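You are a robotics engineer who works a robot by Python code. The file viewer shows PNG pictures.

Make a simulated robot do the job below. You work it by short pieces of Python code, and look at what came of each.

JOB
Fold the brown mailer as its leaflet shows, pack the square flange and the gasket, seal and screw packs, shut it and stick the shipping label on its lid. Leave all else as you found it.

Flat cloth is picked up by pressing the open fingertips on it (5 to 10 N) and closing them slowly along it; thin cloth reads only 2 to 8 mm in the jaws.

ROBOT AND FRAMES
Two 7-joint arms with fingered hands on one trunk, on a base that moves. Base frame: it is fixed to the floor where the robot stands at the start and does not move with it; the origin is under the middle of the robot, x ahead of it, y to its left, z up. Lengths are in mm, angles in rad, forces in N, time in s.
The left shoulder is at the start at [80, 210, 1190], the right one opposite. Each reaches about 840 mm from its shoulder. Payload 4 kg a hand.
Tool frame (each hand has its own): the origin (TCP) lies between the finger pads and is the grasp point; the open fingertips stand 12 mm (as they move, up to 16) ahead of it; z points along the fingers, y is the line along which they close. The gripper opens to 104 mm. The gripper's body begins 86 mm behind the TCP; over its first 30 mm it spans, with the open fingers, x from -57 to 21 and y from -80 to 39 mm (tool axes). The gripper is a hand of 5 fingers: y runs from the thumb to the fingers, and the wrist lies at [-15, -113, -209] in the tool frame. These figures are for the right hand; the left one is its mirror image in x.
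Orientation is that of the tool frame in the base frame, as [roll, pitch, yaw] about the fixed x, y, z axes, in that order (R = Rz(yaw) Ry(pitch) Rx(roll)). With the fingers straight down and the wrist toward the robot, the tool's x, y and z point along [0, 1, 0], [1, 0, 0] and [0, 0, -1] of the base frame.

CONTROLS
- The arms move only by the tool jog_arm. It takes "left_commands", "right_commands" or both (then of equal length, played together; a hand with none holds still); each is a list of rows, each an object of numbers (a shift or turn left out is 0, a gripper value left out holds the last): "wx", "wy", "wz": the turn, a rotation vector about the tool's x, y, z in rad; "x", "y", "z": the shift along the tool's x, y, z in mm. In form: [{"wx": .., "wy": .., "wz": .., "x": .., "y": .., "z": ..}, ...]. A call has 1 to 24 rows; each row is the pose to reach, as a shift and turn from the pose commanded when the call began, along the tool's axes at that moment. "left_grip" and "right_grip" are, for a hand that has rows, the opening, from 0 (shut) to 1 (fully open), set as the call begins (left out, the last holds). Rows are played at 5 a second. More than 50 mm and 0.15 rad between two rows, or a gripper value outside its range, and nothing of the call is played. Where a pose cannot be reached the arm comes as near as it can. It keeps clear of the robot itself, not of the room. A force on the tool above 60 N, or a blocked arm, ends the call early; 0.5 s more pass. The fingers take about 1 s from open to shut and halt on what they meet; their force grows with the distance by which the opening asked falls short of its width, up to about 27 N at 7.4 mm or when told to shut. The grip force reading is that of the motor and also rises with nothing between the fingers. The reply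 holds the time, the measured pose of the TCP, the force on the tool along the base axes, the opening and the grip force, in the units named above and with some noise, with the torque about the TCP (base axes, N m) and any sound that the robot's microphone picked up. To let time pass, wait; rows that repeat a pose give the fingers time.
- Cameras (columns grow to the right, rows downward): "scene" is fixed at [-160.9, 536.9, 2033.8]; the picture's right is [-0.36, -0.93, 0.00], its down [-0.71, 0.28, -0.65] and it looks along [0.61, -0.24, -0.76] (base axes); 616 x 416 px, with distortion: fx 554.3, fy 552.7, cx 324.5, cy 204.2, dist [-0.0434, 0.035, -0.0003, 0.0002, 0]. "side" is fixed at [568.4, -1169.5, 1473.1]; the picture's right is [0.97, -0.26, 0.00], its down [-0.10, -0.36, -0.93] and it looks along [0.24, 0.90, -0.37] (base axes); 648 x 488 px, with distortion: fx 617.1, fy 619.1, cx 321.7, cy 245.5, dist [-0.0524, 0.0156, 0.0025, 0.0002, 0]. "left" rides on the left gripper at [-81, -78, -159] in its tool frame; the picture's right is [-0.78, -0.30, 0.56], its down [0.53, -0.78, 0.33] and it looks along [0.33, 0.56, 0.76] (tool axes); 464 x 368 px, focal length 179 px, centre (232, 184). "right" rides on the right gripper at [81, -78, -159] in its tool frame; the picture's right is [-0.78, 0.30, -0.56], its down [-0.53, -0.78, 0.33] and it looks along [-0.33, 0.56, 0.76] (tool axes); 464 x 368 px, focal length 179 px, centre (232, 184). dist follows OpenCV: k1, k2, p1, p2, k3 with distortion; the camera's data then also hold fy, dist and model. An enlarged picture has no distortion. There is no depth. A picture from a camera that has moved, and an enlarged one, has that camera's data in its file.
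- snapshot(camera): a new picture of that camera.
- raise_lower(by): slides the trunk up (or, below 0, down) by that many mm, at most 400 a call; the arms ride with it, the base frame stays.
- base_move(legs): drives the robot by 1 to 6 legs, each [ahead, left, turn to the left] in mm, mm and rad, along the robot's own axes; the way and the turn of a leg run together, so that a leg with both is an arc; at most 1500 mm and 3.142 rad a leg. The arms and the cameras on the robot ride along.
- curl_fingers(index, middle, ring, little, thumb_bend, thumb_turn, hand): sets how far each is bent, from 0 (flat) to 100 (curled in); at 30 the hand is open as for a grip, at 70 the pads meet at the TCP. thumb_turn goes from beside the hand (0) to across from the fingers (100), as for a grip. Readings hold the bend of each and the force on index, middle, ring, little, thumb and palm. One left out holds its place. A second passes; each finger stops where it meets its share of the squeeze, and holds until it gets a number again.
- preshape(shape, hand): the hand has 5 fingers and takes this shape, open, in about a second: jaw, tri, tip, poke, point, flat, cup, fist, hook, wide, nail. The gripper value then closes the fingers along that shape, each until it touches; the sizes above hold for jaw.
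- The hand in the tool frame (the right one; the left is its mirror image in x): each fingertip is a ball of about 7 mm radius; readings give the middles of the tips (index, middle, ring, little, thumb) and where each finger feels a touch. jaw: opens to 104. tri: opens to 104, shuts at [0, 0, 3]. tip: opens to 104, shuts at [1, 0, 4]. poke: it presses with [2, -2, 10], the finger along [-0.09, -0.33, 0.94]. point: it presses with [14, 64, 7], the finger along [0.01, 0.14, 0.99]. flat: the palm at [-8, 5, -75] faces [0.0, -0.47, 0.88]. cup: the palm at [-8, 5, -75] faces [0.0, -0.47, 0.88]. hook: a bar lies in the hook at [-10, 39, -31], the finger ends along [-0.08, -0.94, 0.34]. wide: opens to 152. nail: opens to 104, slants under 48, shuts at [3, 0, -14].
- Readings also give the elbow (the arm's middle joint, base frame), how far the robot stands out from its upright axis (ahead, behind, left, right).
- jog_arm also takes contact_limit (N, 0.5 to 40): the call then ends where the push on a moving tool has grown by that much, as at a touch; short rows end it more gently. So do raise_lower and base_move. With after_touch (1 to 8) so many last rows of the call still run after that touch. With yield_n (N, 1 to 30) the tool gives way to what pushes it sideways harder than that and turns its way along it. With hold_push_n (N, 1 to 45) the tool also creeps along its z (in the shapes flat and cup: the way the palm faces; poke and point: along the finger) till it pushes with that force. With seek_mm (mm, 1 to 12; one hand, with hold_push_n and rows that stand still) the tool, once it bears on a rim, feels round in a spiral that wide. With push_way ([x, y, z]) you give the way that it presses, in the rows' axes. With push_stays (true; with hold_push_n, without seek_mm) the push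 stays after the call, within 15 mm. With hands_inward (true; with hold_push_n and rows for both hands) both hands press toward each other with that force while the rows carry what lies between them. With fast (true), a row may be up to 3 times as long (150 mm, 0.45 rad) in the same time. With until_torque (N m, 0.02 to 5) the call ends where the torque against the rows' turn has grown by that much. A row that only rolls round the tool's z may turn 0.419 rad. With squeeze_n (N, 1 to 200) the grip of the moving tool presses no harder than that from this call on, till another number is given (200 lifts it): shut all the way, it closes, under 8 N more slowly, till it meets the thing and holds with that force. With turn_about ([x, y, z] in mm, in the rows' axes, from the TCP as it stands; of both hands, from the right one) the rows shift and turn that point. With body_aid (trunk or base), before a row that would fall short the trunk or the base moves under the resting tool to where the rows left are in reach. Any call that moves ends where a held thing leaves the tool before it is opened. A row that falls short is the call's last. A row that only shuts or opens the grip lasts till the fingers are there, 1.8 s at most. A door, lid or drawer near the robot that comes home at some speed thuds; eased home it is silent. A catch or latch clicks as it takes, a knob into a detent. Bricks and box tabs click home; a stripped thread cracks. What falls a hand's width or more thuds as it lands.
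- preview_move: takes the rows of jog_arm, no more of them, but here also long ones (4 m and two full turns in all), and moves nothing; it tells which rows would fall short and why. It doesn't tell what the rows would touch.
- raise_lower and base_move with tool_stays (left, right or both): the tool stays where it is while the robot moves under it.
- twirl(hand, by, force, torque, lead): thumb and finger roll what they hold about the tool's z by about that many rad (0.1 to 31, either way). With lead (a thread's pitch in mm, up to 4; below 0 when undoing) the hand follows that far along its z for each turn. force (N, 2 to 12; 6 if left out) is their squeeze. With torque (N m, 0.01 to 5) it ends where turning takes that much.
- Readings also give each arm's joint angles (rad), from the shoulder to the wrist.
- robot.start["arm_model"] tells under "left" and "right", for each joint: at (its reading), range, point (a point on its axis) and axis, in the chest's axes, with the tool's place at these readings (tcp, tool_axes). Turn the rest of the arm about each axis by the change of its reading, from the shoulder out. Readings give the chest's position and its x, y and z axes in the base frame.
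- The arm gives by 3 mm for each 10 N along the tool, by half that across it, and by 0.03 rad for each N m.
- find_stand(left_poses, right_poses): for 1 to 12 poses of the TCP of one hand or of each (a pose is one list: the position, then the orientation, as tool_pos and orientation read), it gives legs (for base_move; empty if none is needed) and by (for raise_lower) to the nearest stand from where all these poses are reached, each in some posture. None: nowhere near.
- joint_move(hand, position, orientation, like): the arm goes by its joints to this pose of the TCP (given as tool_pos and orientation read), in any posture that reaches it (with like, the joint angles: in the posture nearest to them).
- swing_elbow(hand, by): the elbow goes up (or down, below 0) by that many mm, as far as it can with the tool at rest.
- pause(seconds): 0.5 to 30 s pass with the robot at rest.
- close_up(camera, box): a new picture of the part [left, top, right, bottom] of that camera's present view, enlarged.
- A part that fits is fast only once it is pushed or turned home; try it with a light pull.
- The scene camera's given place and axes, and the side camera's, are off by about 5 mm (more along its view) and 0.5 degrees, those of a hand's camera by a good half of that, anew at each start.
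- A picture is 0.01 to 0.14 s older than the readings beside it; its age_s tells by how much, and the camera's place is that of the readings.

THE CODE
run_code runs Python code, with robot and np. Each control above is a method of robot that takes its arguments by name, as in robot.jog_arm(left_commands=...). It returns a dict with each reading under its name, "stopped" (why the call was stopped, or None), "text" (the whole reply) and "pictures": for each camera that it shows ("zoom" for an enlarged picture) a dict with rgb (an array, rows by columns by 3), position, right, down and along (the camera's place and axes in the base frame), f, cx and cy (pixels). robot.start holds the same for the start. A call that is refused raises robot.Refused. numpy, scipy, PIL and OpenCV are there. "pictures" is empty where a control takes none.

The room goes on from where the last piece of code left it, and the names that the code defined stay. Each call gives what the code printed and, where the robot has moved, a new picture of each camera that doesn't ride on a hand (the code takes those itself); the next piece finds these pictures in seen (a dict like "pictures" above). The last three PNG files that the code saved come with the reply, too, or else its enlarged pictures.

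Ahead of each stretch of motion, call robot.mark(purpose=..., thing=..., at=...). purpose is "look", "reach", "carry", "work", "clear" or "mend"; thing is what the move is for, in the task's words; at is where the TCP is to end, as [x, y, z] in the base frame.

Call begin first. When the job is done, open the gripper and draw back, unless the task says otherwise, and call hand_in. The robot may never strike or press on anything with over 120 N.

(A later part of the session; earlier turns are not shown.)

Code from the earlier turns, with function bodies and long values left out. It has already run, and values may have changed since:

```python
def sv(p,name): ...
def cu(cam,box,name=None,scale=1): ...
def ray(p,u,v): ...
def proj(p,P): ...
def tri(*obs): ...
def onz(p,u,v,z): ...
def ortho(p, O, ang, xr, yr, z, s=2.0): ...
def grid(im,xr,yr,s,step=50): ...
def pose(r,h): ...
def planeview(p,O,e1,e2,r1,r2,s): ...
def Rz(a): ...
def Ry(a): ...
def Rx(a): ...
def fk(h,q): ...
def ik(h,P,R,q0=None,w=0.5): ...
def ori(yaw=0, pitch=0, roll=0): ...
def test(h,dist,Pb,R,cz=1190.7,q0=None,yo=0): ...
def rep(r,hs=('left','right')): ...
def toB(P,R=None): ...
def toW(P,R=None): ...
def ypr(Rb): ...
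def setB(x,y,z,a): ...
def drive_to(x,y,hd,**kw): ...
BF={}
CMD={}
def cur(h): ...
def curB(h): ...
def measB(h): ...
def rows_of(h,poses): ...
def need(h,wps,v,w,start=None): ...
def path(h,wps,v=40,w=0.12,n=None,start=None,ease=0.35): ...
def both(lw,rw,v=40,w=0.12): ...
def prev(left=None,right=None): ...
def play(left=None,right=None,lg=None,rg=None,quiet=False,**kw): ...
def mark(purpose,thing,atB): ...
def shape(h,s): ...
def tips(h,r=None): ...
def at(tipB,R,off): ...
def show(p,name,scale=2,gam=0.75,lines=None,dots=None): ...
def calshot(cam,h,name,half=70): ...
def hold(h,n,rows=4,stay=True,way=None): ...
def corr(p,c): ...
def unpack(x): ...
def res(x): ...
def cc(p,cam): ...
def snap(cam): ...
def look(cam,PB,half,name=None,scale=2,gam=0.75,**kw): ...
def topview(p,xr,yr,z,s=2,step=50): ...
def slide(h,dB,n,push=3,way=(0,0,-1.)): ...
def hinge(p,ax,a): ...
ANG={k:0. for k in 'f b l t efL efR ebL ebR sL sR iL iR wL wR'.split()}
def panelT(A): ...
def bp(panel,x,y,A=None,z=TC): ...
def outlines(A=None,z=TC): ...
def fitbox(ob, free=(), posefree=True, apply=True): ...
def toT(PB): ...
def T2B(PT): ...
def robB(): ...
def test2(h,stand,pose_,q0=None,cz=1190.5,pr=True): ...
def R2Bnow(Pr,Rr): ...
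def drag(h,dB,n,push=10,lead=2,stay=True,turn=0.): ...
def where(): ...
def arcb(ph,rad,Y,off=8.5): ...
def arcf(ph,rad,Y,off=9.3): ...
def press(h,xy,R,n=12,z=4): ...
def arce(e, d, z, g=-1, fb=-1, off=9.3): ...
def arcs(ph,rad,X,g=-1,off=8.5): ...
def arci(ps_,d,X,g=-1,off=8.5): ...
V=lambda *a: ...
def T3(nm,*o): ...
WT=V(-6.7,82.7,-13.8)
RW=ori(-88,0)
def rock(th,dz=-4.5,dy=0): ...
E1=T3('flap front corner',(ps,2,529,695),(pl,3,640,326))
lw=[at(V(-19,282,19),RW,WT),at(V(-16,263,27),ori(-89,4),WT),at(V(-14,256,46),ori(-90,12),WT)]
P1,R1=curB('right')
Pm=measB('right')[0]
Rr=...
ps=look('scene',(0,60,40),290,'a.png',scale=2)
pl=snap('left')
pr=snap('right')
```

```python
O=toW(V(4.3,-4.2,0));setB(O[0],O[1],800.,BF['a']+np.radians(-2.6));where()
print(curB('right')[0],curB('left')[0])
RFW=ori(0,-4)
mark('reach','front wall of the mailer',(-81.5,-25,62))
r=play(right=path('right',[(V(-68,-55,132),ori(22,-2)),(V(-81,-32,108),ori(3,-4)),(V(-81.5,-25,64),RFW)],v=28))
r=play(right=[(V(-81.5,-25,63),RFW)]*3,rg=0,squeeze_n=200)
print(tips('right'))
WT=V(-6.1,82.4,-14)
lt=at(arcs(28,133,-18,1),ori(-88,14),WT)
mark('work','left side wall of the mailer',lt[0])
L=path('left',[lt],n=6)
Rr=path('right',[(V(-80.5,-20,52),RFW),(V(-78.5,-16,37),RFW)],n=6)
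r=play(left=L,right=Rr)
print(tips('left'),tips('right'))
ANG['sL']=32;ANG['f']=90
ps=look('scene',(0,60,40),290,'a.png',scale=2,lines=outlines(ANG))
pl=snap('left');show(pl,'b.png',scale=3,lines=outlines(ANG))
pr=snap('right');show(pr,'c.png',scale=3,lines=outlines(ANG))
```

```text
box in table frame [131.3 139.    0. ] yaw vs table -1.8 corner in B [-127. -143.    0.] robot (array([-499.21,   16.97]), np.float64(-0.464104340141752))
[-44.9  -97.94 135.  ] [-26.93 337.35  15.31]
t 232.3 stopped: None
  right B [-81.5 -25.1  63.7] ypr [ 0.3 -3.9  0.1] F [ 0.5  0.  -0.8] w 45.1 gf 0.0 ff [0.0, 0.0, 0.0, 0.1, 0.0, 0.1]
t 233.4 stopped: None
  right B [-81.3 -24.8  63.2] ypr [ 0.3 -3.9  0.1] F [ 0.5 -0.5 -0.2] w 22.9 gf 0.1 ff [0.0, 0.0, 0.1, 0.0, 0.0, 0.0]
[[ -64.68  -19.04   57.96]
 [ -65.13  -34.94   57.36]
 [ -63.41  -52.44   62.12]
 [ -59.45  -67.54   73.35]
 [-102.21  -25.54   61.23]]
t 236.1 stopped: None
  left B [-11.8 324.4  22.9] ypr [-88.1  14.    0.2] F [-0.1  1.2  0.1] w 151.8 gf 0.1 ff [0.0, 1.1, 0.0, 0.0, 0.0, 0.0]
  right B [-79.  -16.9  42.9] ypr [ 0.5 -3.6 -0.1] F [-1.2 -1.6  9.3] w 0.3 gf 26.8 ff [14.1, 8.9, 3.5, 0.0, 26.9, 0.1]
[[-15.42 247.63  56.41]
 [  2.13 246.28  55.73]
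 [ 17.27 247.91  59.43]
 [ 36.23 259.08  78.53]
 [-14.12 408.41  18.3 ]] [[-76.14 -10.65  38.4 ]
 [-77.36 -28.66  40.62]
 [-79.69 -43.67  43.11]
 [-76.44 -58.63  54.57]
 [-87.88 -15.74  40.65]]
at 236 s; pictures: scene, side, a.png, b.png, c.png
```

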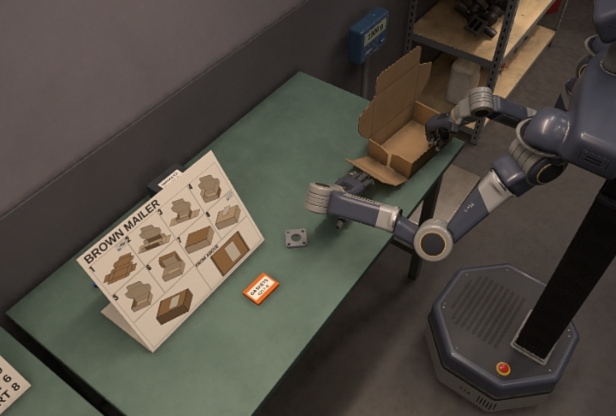

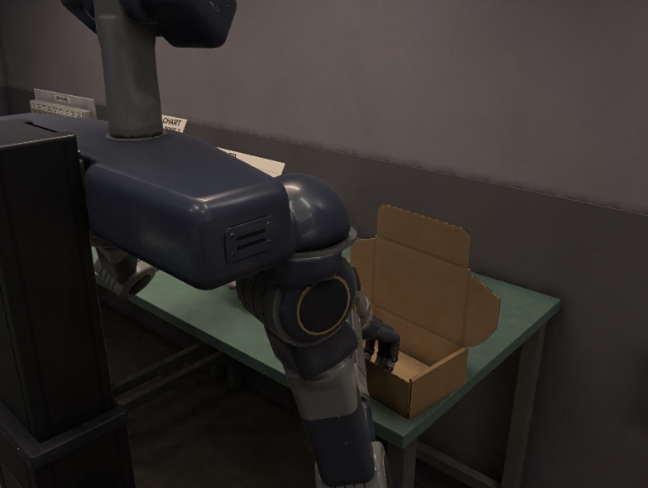

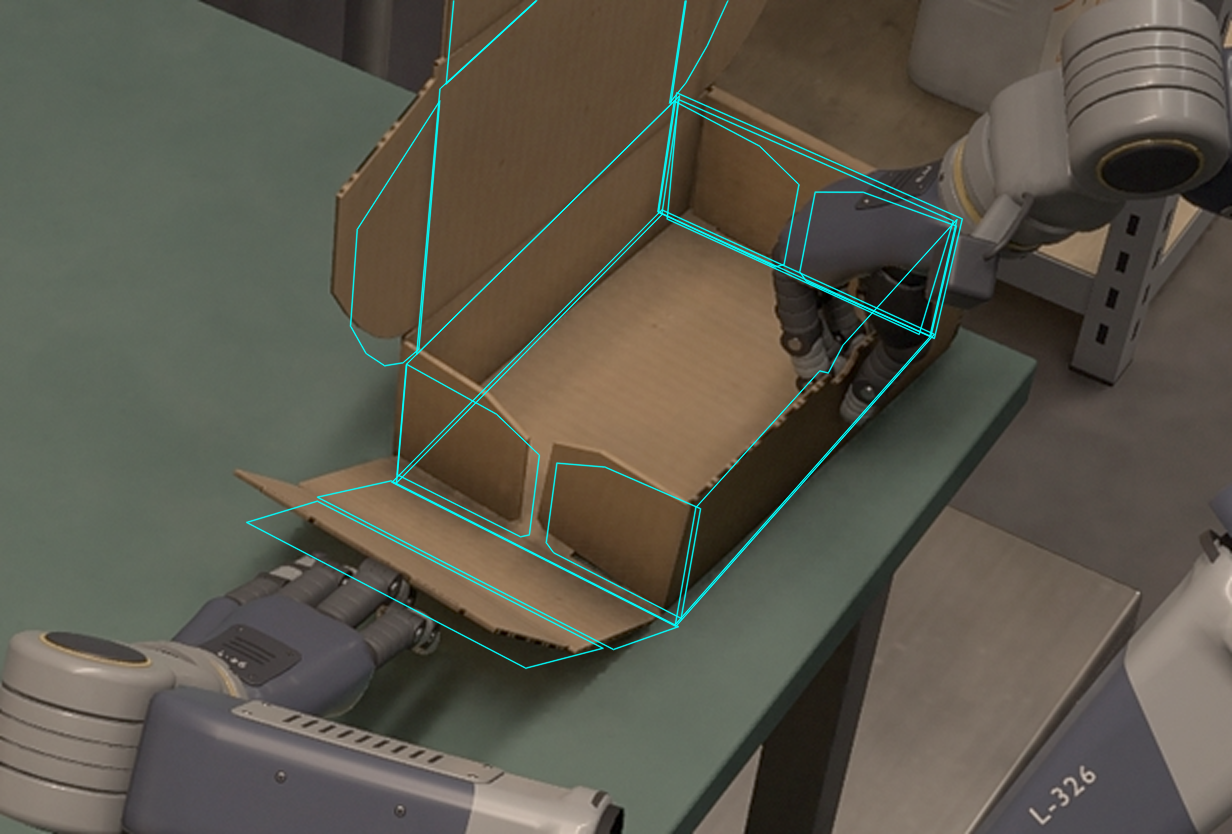

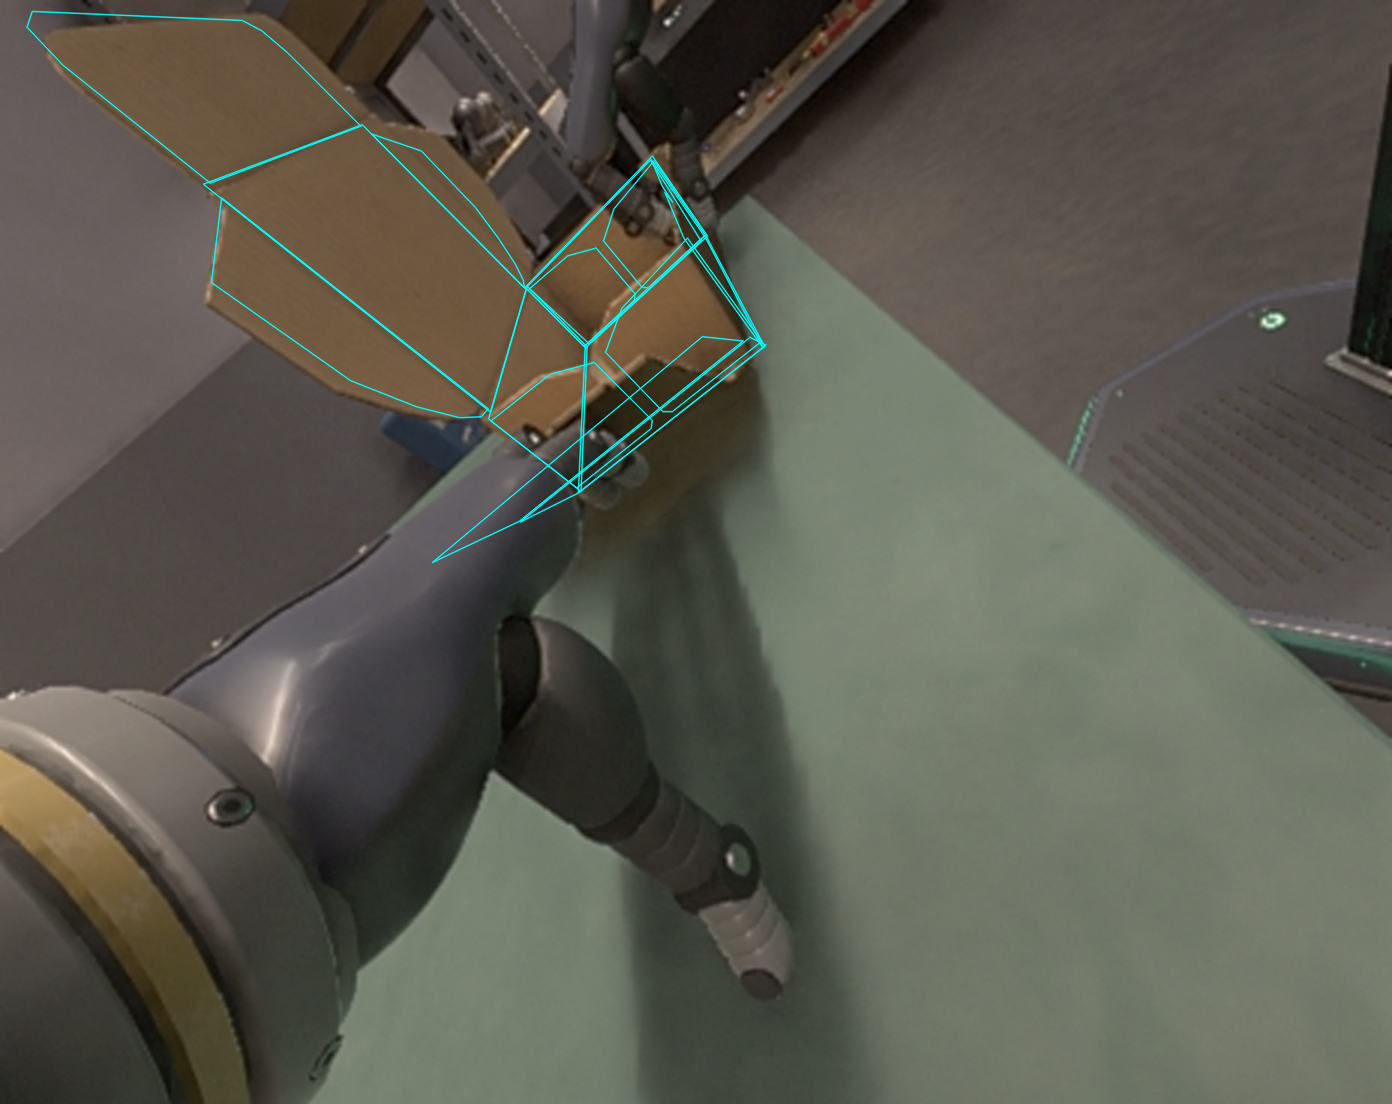

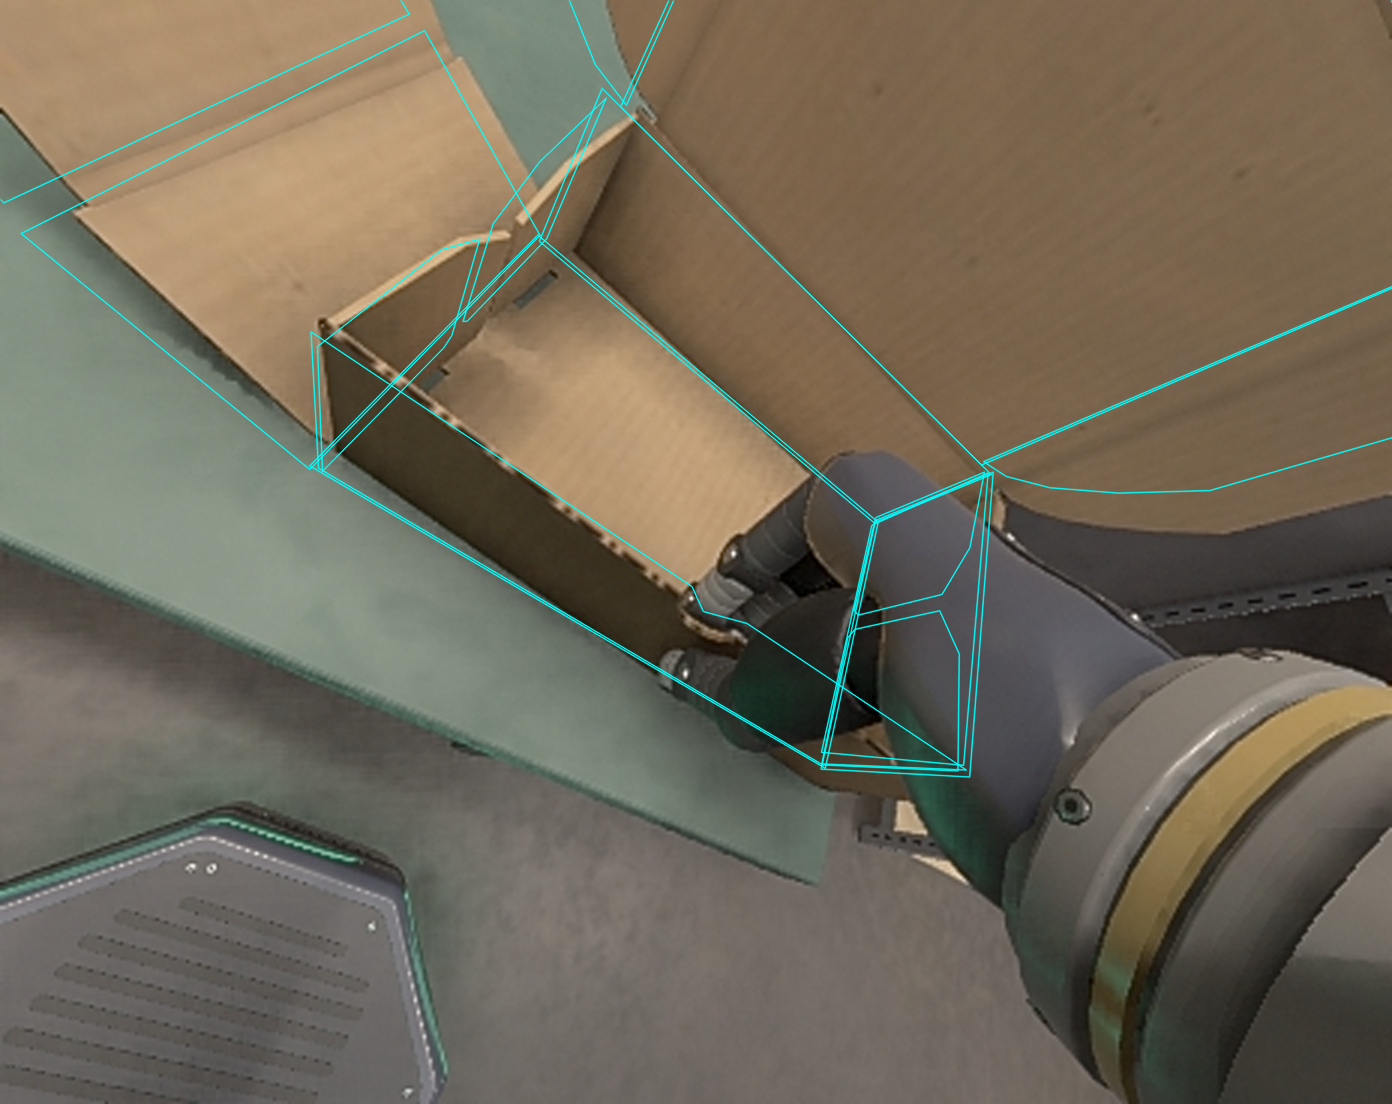

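```python
ob=[(ps,2,'iL',73,283.6,1.3,235,473),(ps,2,'sL',80,202.5,2.6,298,484),(ps,2,'base',79,125,2.6,393,458),(ps,2,'b',156,123,1.3,403,341),(ps,2,'ebL',138,196.5,1.3,528,438),(ps,2,'efL',-138,196.5,1.3,554,444),(ps,2,'f',-155.4,123,1.3,692,504),(ps,2,'sR',80,-202.5,1.3,710,89),
(pr,3,'sL',-80,202.5,2.6,75,213),(pr,3,'sL',80,202.5,2.6,461,57),(pr,3,'f',-155.4,123,1.3,323,322),(pr,3,'b',156,123,1.3,645,110),(pr,3,'base',78,121,2.6,575,252),(pr,3,'f',-146,0,1.3,688,625),(pl,3,'iL',-73,283.6,1.3,645,356)]
fitbox(ob,free=('f','b','sL','iL','efL','ebL'));where()
print(tips('left'),tips('right'),ypr(measB('right')[1]),curB('right')[0])
show(ps,'a.png',lines=outlines(ANG),dots=tips('left'))
pd=look('side',(0,-60,60),200,'c.png',scale=2,lines=outlines(ANG))
```

```text
shift [-0.94 -6.27] turn -4.75 {'f': np.float64(86.4), 'b': np.float64(89.5), 'sL': np.float64(25.2), 'iL': np.float64(19.7), 'efL': np.float64(91.1), 'ebL': np.float64(90.1)} res [0.5 1.3 0.9 1.  0.3 0.1 1.5 0.9 0.6 1.  0.8 2.  0.2 2.1 0.4]
box in table frame [130.2 132.8   0. ] yaw vs table -6.6 corner in B [-114. -147.    0.] robot (array([-498.57,  -18.09]), np.float64(4.2903556955449105))
[[-35.48 251.83  56.41]
 [-17.87 251.94  55.73]
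 [ -2.92 254.82  59.43]
 [ 15.05 267.52  78.53]
 [-47.51 412.16  18.3 ]] [[-74.57 -10.6   38.4 ]
 [-74.3  -28.64  40.62]
 [-75.37 -43.8   43.11]
 [-70.9  -58.43  54.57]
 [-85.85 -16.64  40.65]] [ 5.21 -3.59 -0.11] [-76.49 -16.12  37.  ]
at 236 s; pictures: a.png, c.png
```

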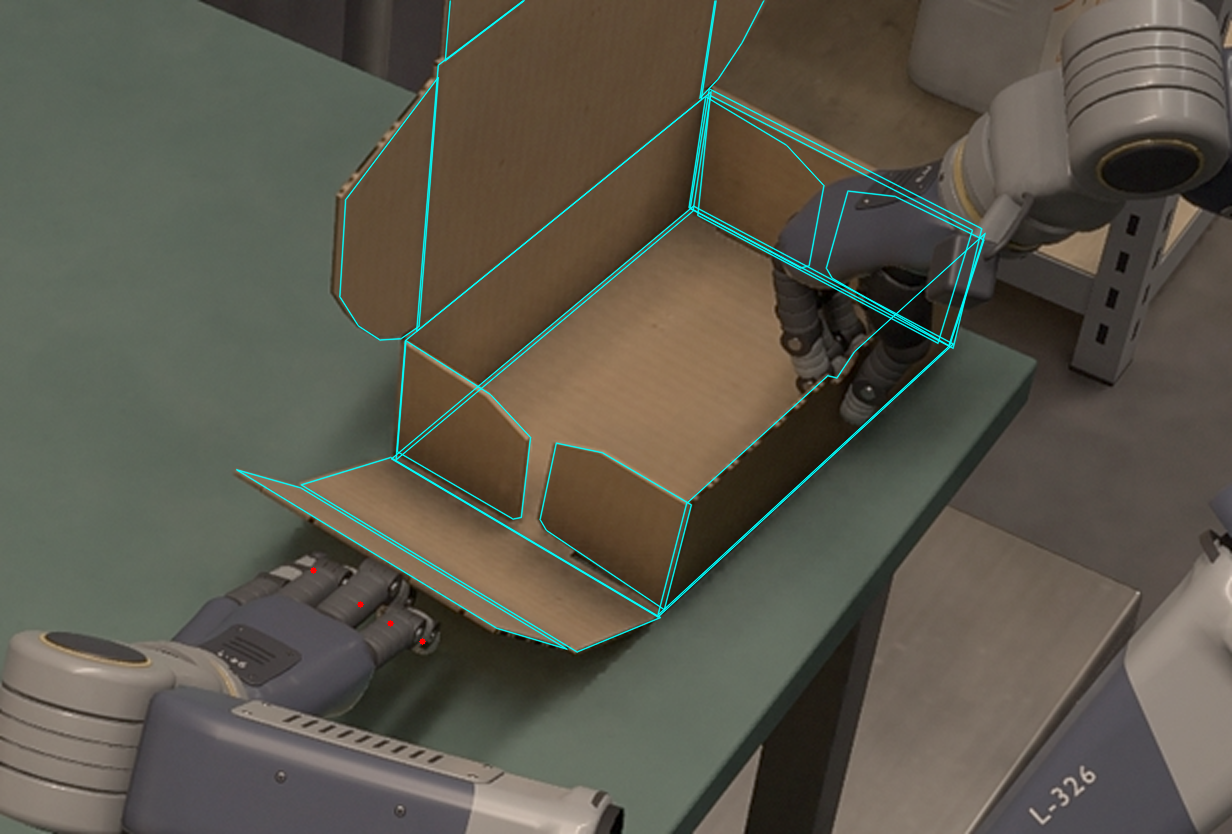

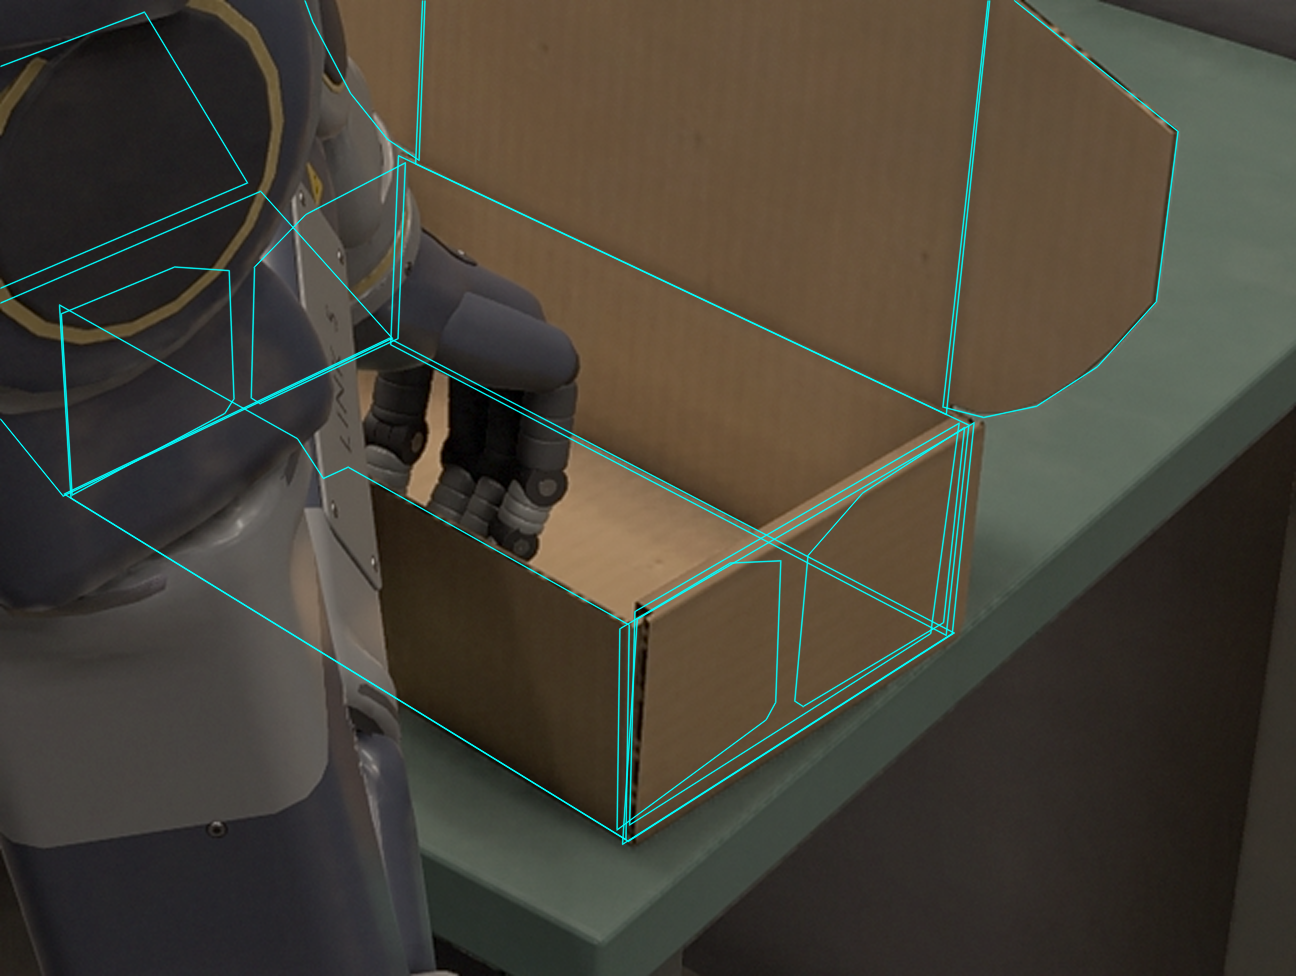

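```python
def flap(s,i,d,X,g=1,off=8.5):
    u=lambda a:np.array([np.cos(np.radians(a)),np.sin(np.radians(a))])
    p=np.array([125,1.3])+77.5*u(s)+6*u(s+i/2)+d*u(s+i)+off*u(s+i-90)
    return V(X,g*p[0],p[1])
JL=V(-6,58.5,3)
Pr,Rr_=curB('right')
lwA=[at(flap(s,19,52,-40),ori(-84,p),WT) for s,p in [(27,17),(40,25),(52,30),(66,30)]]
lwB=[at(flap(s,i,d,-38),ori(-86,p),JL) for s,i,d,p in [(80,19,55,29),(90,24,58,25),(90,45,60,19),(90,65,60,13),(90,87,60,7),(90,106,58,2)]]
prev(left=lwA+lwB)
mark('work','left side wall of the mailer',lwB[-1][0])
LA=path('left',lwA,v=18,ease=0.2)
RA=path('right',[(Pr+[1,0,-3],Rr_),(Pr+[3,0,-5],Rr_)],n=3);RA=RA+[RA[-1]]*(len(LA)-3)
r=play(left=LA,right=RA)
print(tips('left'))
ANG['sL']=66;ANG['iL']=19;ANG['f']=90
ps=look('scene',(0,60,60),240,'a.png',scale=2,lines=outlines(ANG))
pr=snap('right');show(pr,'c.png',scale=3,lines=outlines(ANG))
```

```text
preview: every row is in reach
left fingertips at the last pose, as now bent (base frame): [[907.0, -190.0, 893.0], [923.0, -183.0, 892.0], [937.0, -175.0, 896.0], [949.0, -160.0, 917.0], [828.0, -45.0, 889.0]]
   off right 9.6 0.012
t 238.1 stopped: None
  left B [-38.5 236.7  77.6] ypr [-84.3  29.8   0.2] F [-0.7  0.5 -1.1] w 151.9 gf 0.1 ff [0.8, 0.0, 0.0, 0.0, 0.0, 0.0]
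  right B [-72.9 -15.5  41.6] ypr [ 5.2 -3.5  0.1] F [-4.3 -1.9 19.8] w 0.3 gf 26.6 ff [14.0, 8.5, 3.0, 0.0, 29.6, 0.1]
[[-38.16 171.91 130.71]
 [-20.99 174.09 131.1 ]
 [ -5.63 175.23 133.81]
 [ 12.06 192.42 149.3 ]
 [-46.01 316.03  50.26]]
at 238 s; pictures: scene, side, a.png, c.png
```

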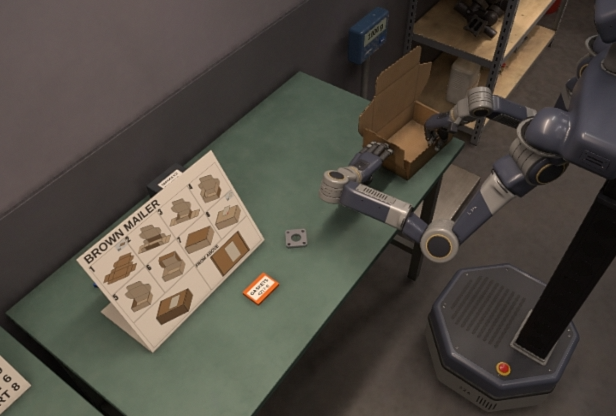

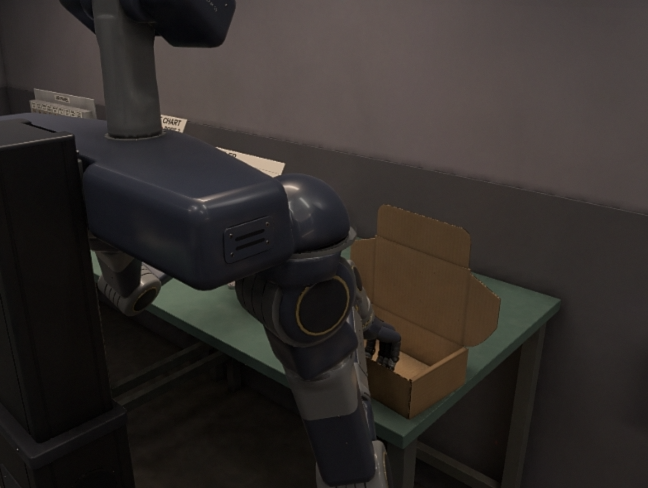

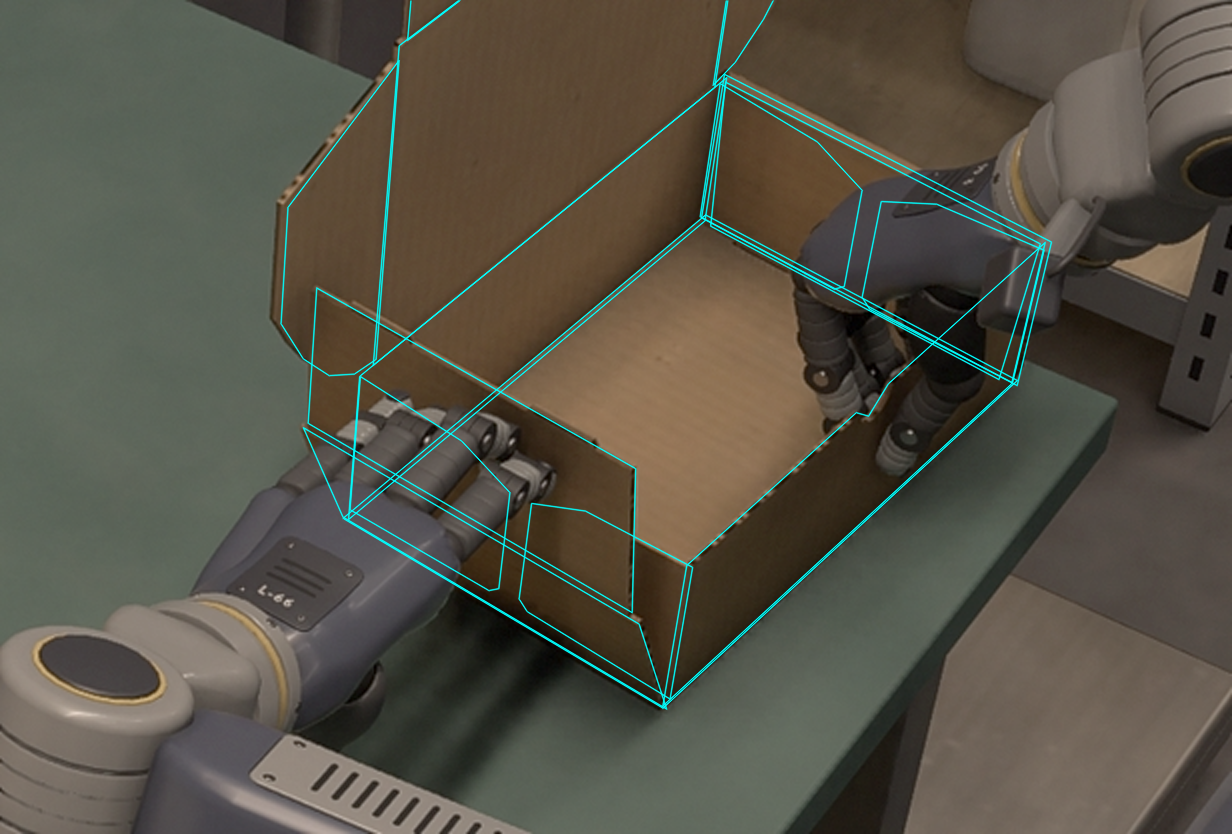

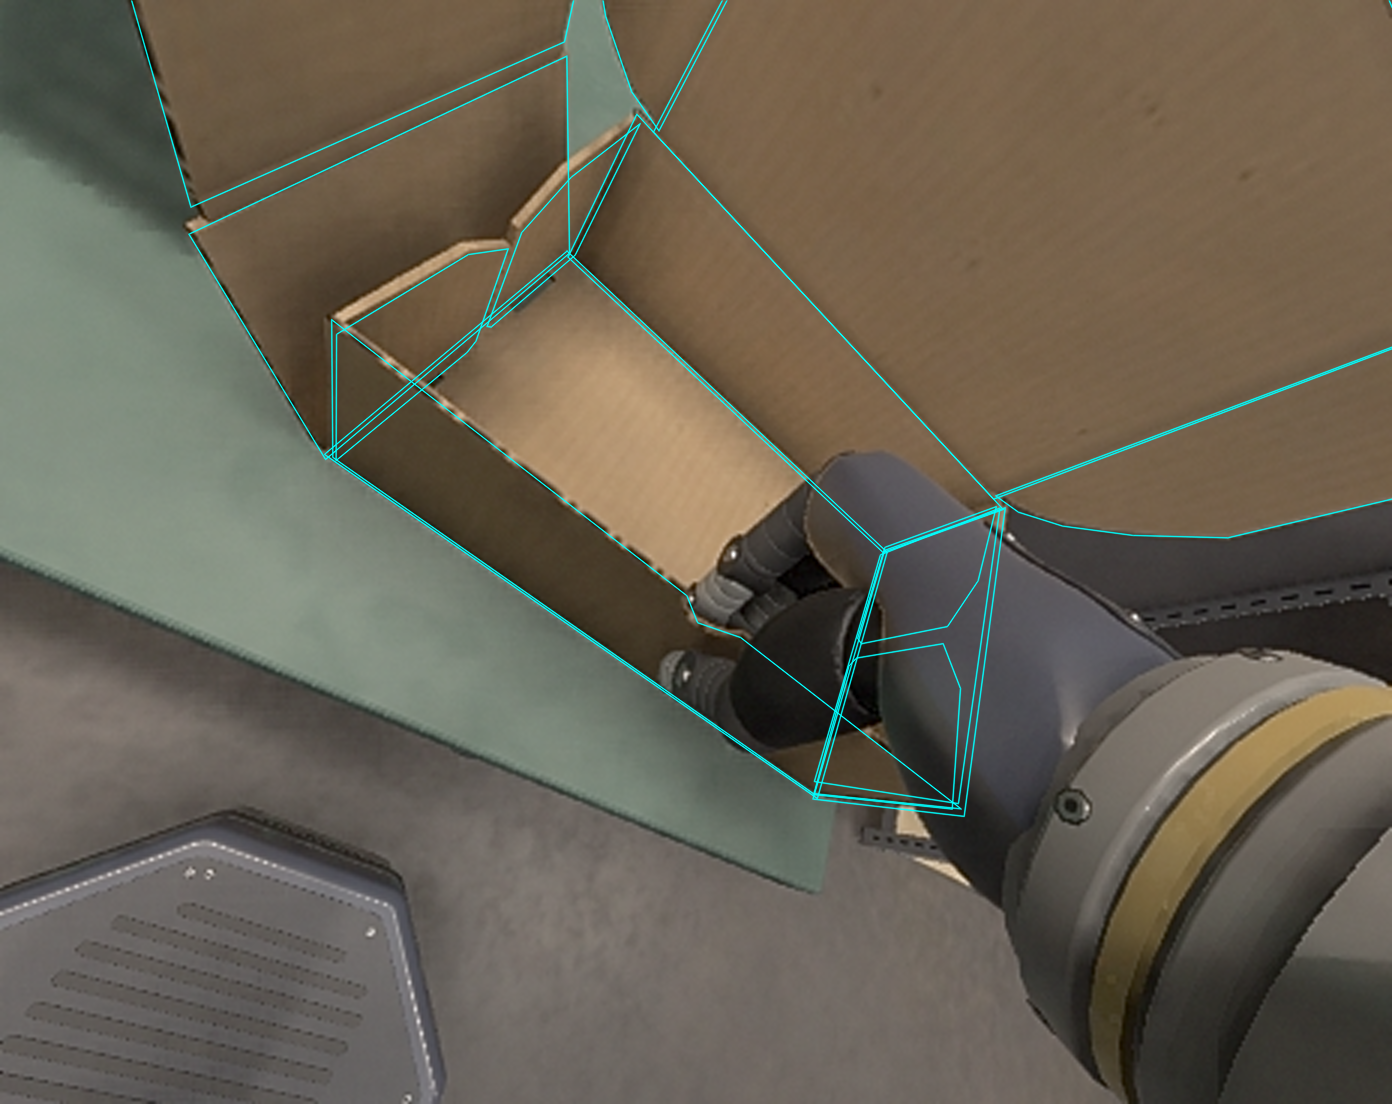

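```python
CMD['right']=toW(Pr+[3,0,-5],Rr_);CR=CMD['right']
mark('work','left side wall of the mailer',lwB[-1][0])
r=play(left=path('left',lwB,v=16,ease=0.2),lg=0.68,squeeze_n=200)
rep(r,['right']);print(tips('left'),r['left_fingertips'])
ANG['sL']=90;ANG['iL']=106
ps=look('scene',(0,60,60),200,'a.png',scale=2,lines=outlines(ANG))
pr=snap('right');show(pr,'c.png',scale=3,lines=outlines(ANG))
pl=look('left',(-77,122,80),40,'b.png',scale=2.5,gam=0.6)
```

```text
t 240.7 stopped: None
  left B [-33.2 120.2  78.2] ypr [-85.9   2.2   0.2] F [-0.3 -0.8  1.5] w 105.1 gf 0.2 ff [0.5, 1.1, 0.1, 0.0, 0.0, 0.0]
t 240.7 stopped: None
  right B [-72.8 -15.5  41.6] ypr [ 5.2 -3.5  0.1] F [-3.7 -2.2 19.6] w 0.3 gf 27.0 ff [14.2, 8.7, 3.1, 0.0, 29.6, 0.0]
[[-35.24  61.43  77.24]
 [-17.57  58.2   77.96]
 [ -1.7   63.35  80.76]
 [ 13.15  66.56 100.34]
 [-37.97 180.58  73.46]] [[-6.2, 58.4, 3.2], [11.2, 62.9, 2.7], [27.4, 59.0, -0.2], [42.5, 57.6, -19.8], [-0.5, -60.7, 2.4]]
at 241 s; pictures: scene, side, a.png, c.png, b.png
```

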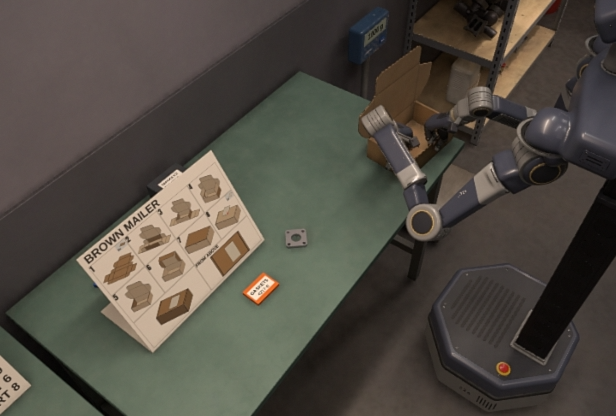

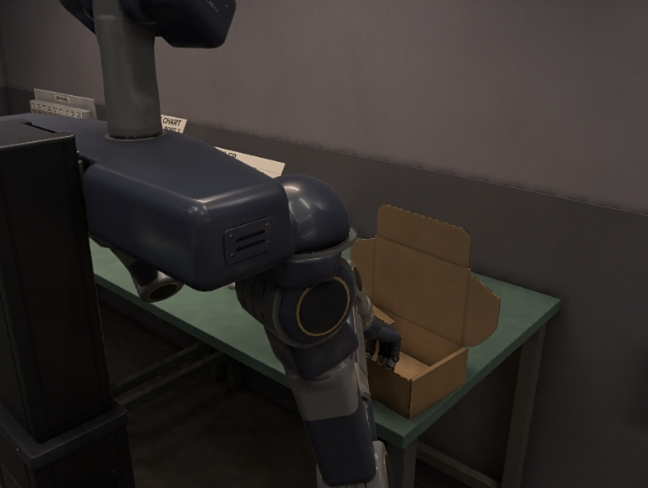

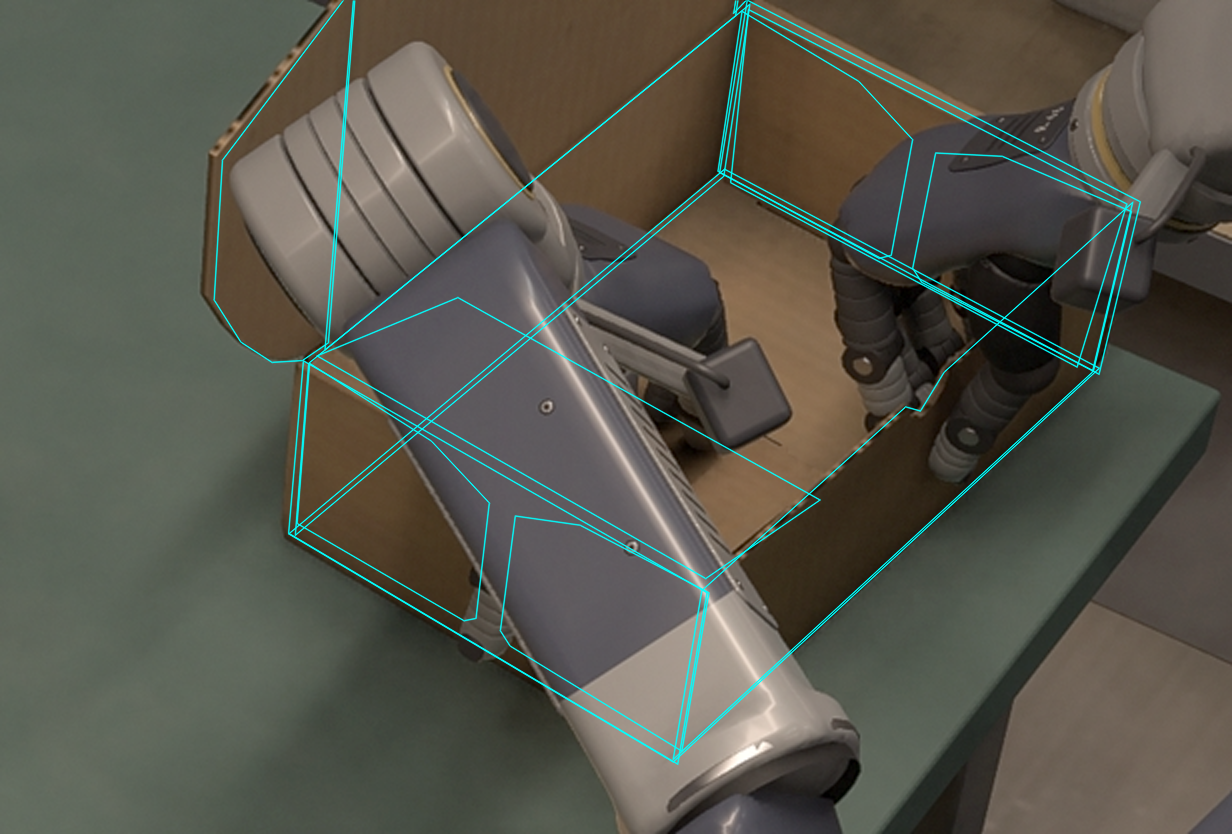

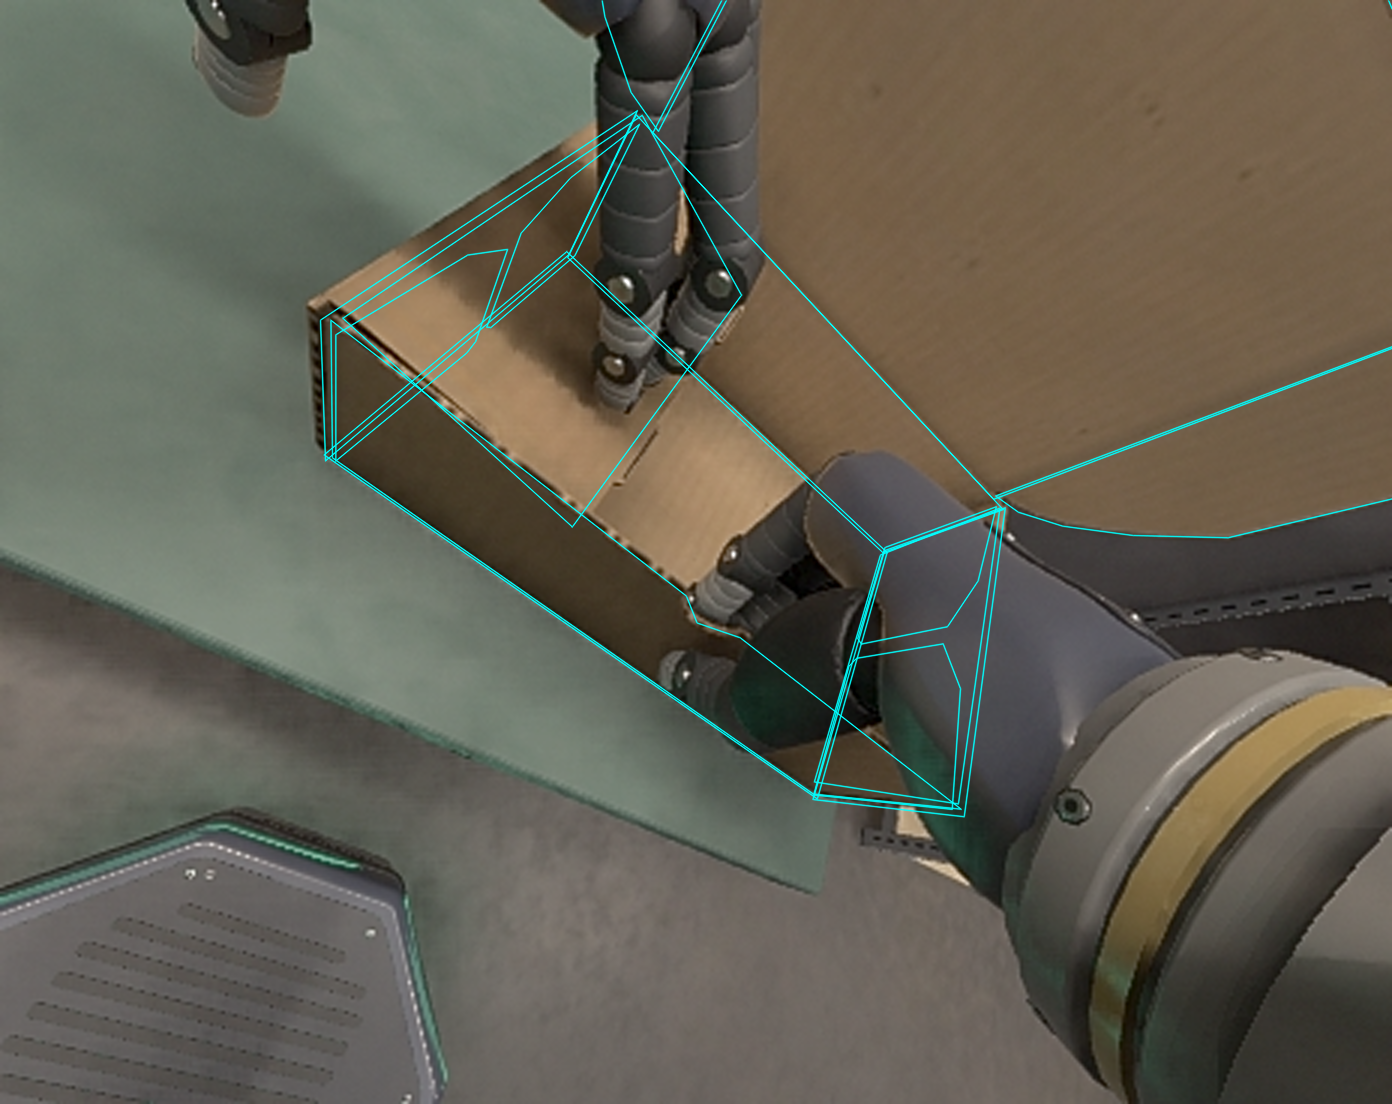

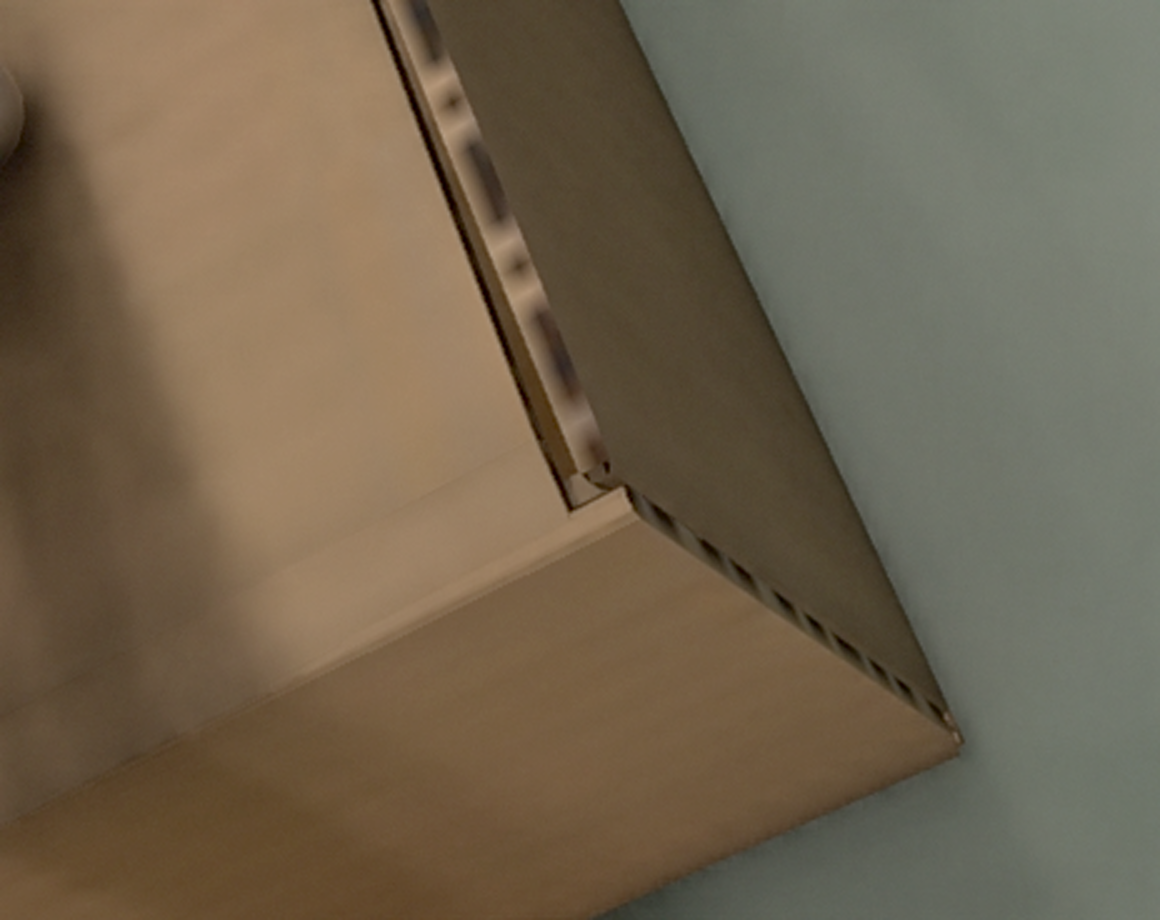

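```python
LS=ori(-90,0)
mark('work','left side wall of the mailer',(-14,121,34))
r=play(left=path('left',[(V(-26,113,68),ori(-88,1)),(V(-18,106,56),LS),(V(-14,107,44),LS)],v=8,ease=0.1),lg=0.34)
print(tips('left'))
ANG['iL']=145
pr=snap('right');show(pr,'c.png',scale=3,lines=outlines(ANG))
pl=look('left',(-77,122,80),40,'b.png',scale=2.5,gam=0.6)
```

```text
t 242.5 stopped: None
  left B [-12.5 107.5  47.3] ypr [-89.9   0.2  -0.2] F [-1.1 -1.6  0.9] w 51.2 gf 0.1 ff [1.1, 0.5, 0.1, 0.1, 0.0, 0.1]
[[-18.59  74.38  43.44]
 [ -0.99  73.5   43.49]
 [ 15.83  74.23  47.63]
 [ 30.46  72.69  59.8 ]
 [-12.64 140.59  44.38]]
at 242 s; pictures: scene, side, c.png, b.png
```

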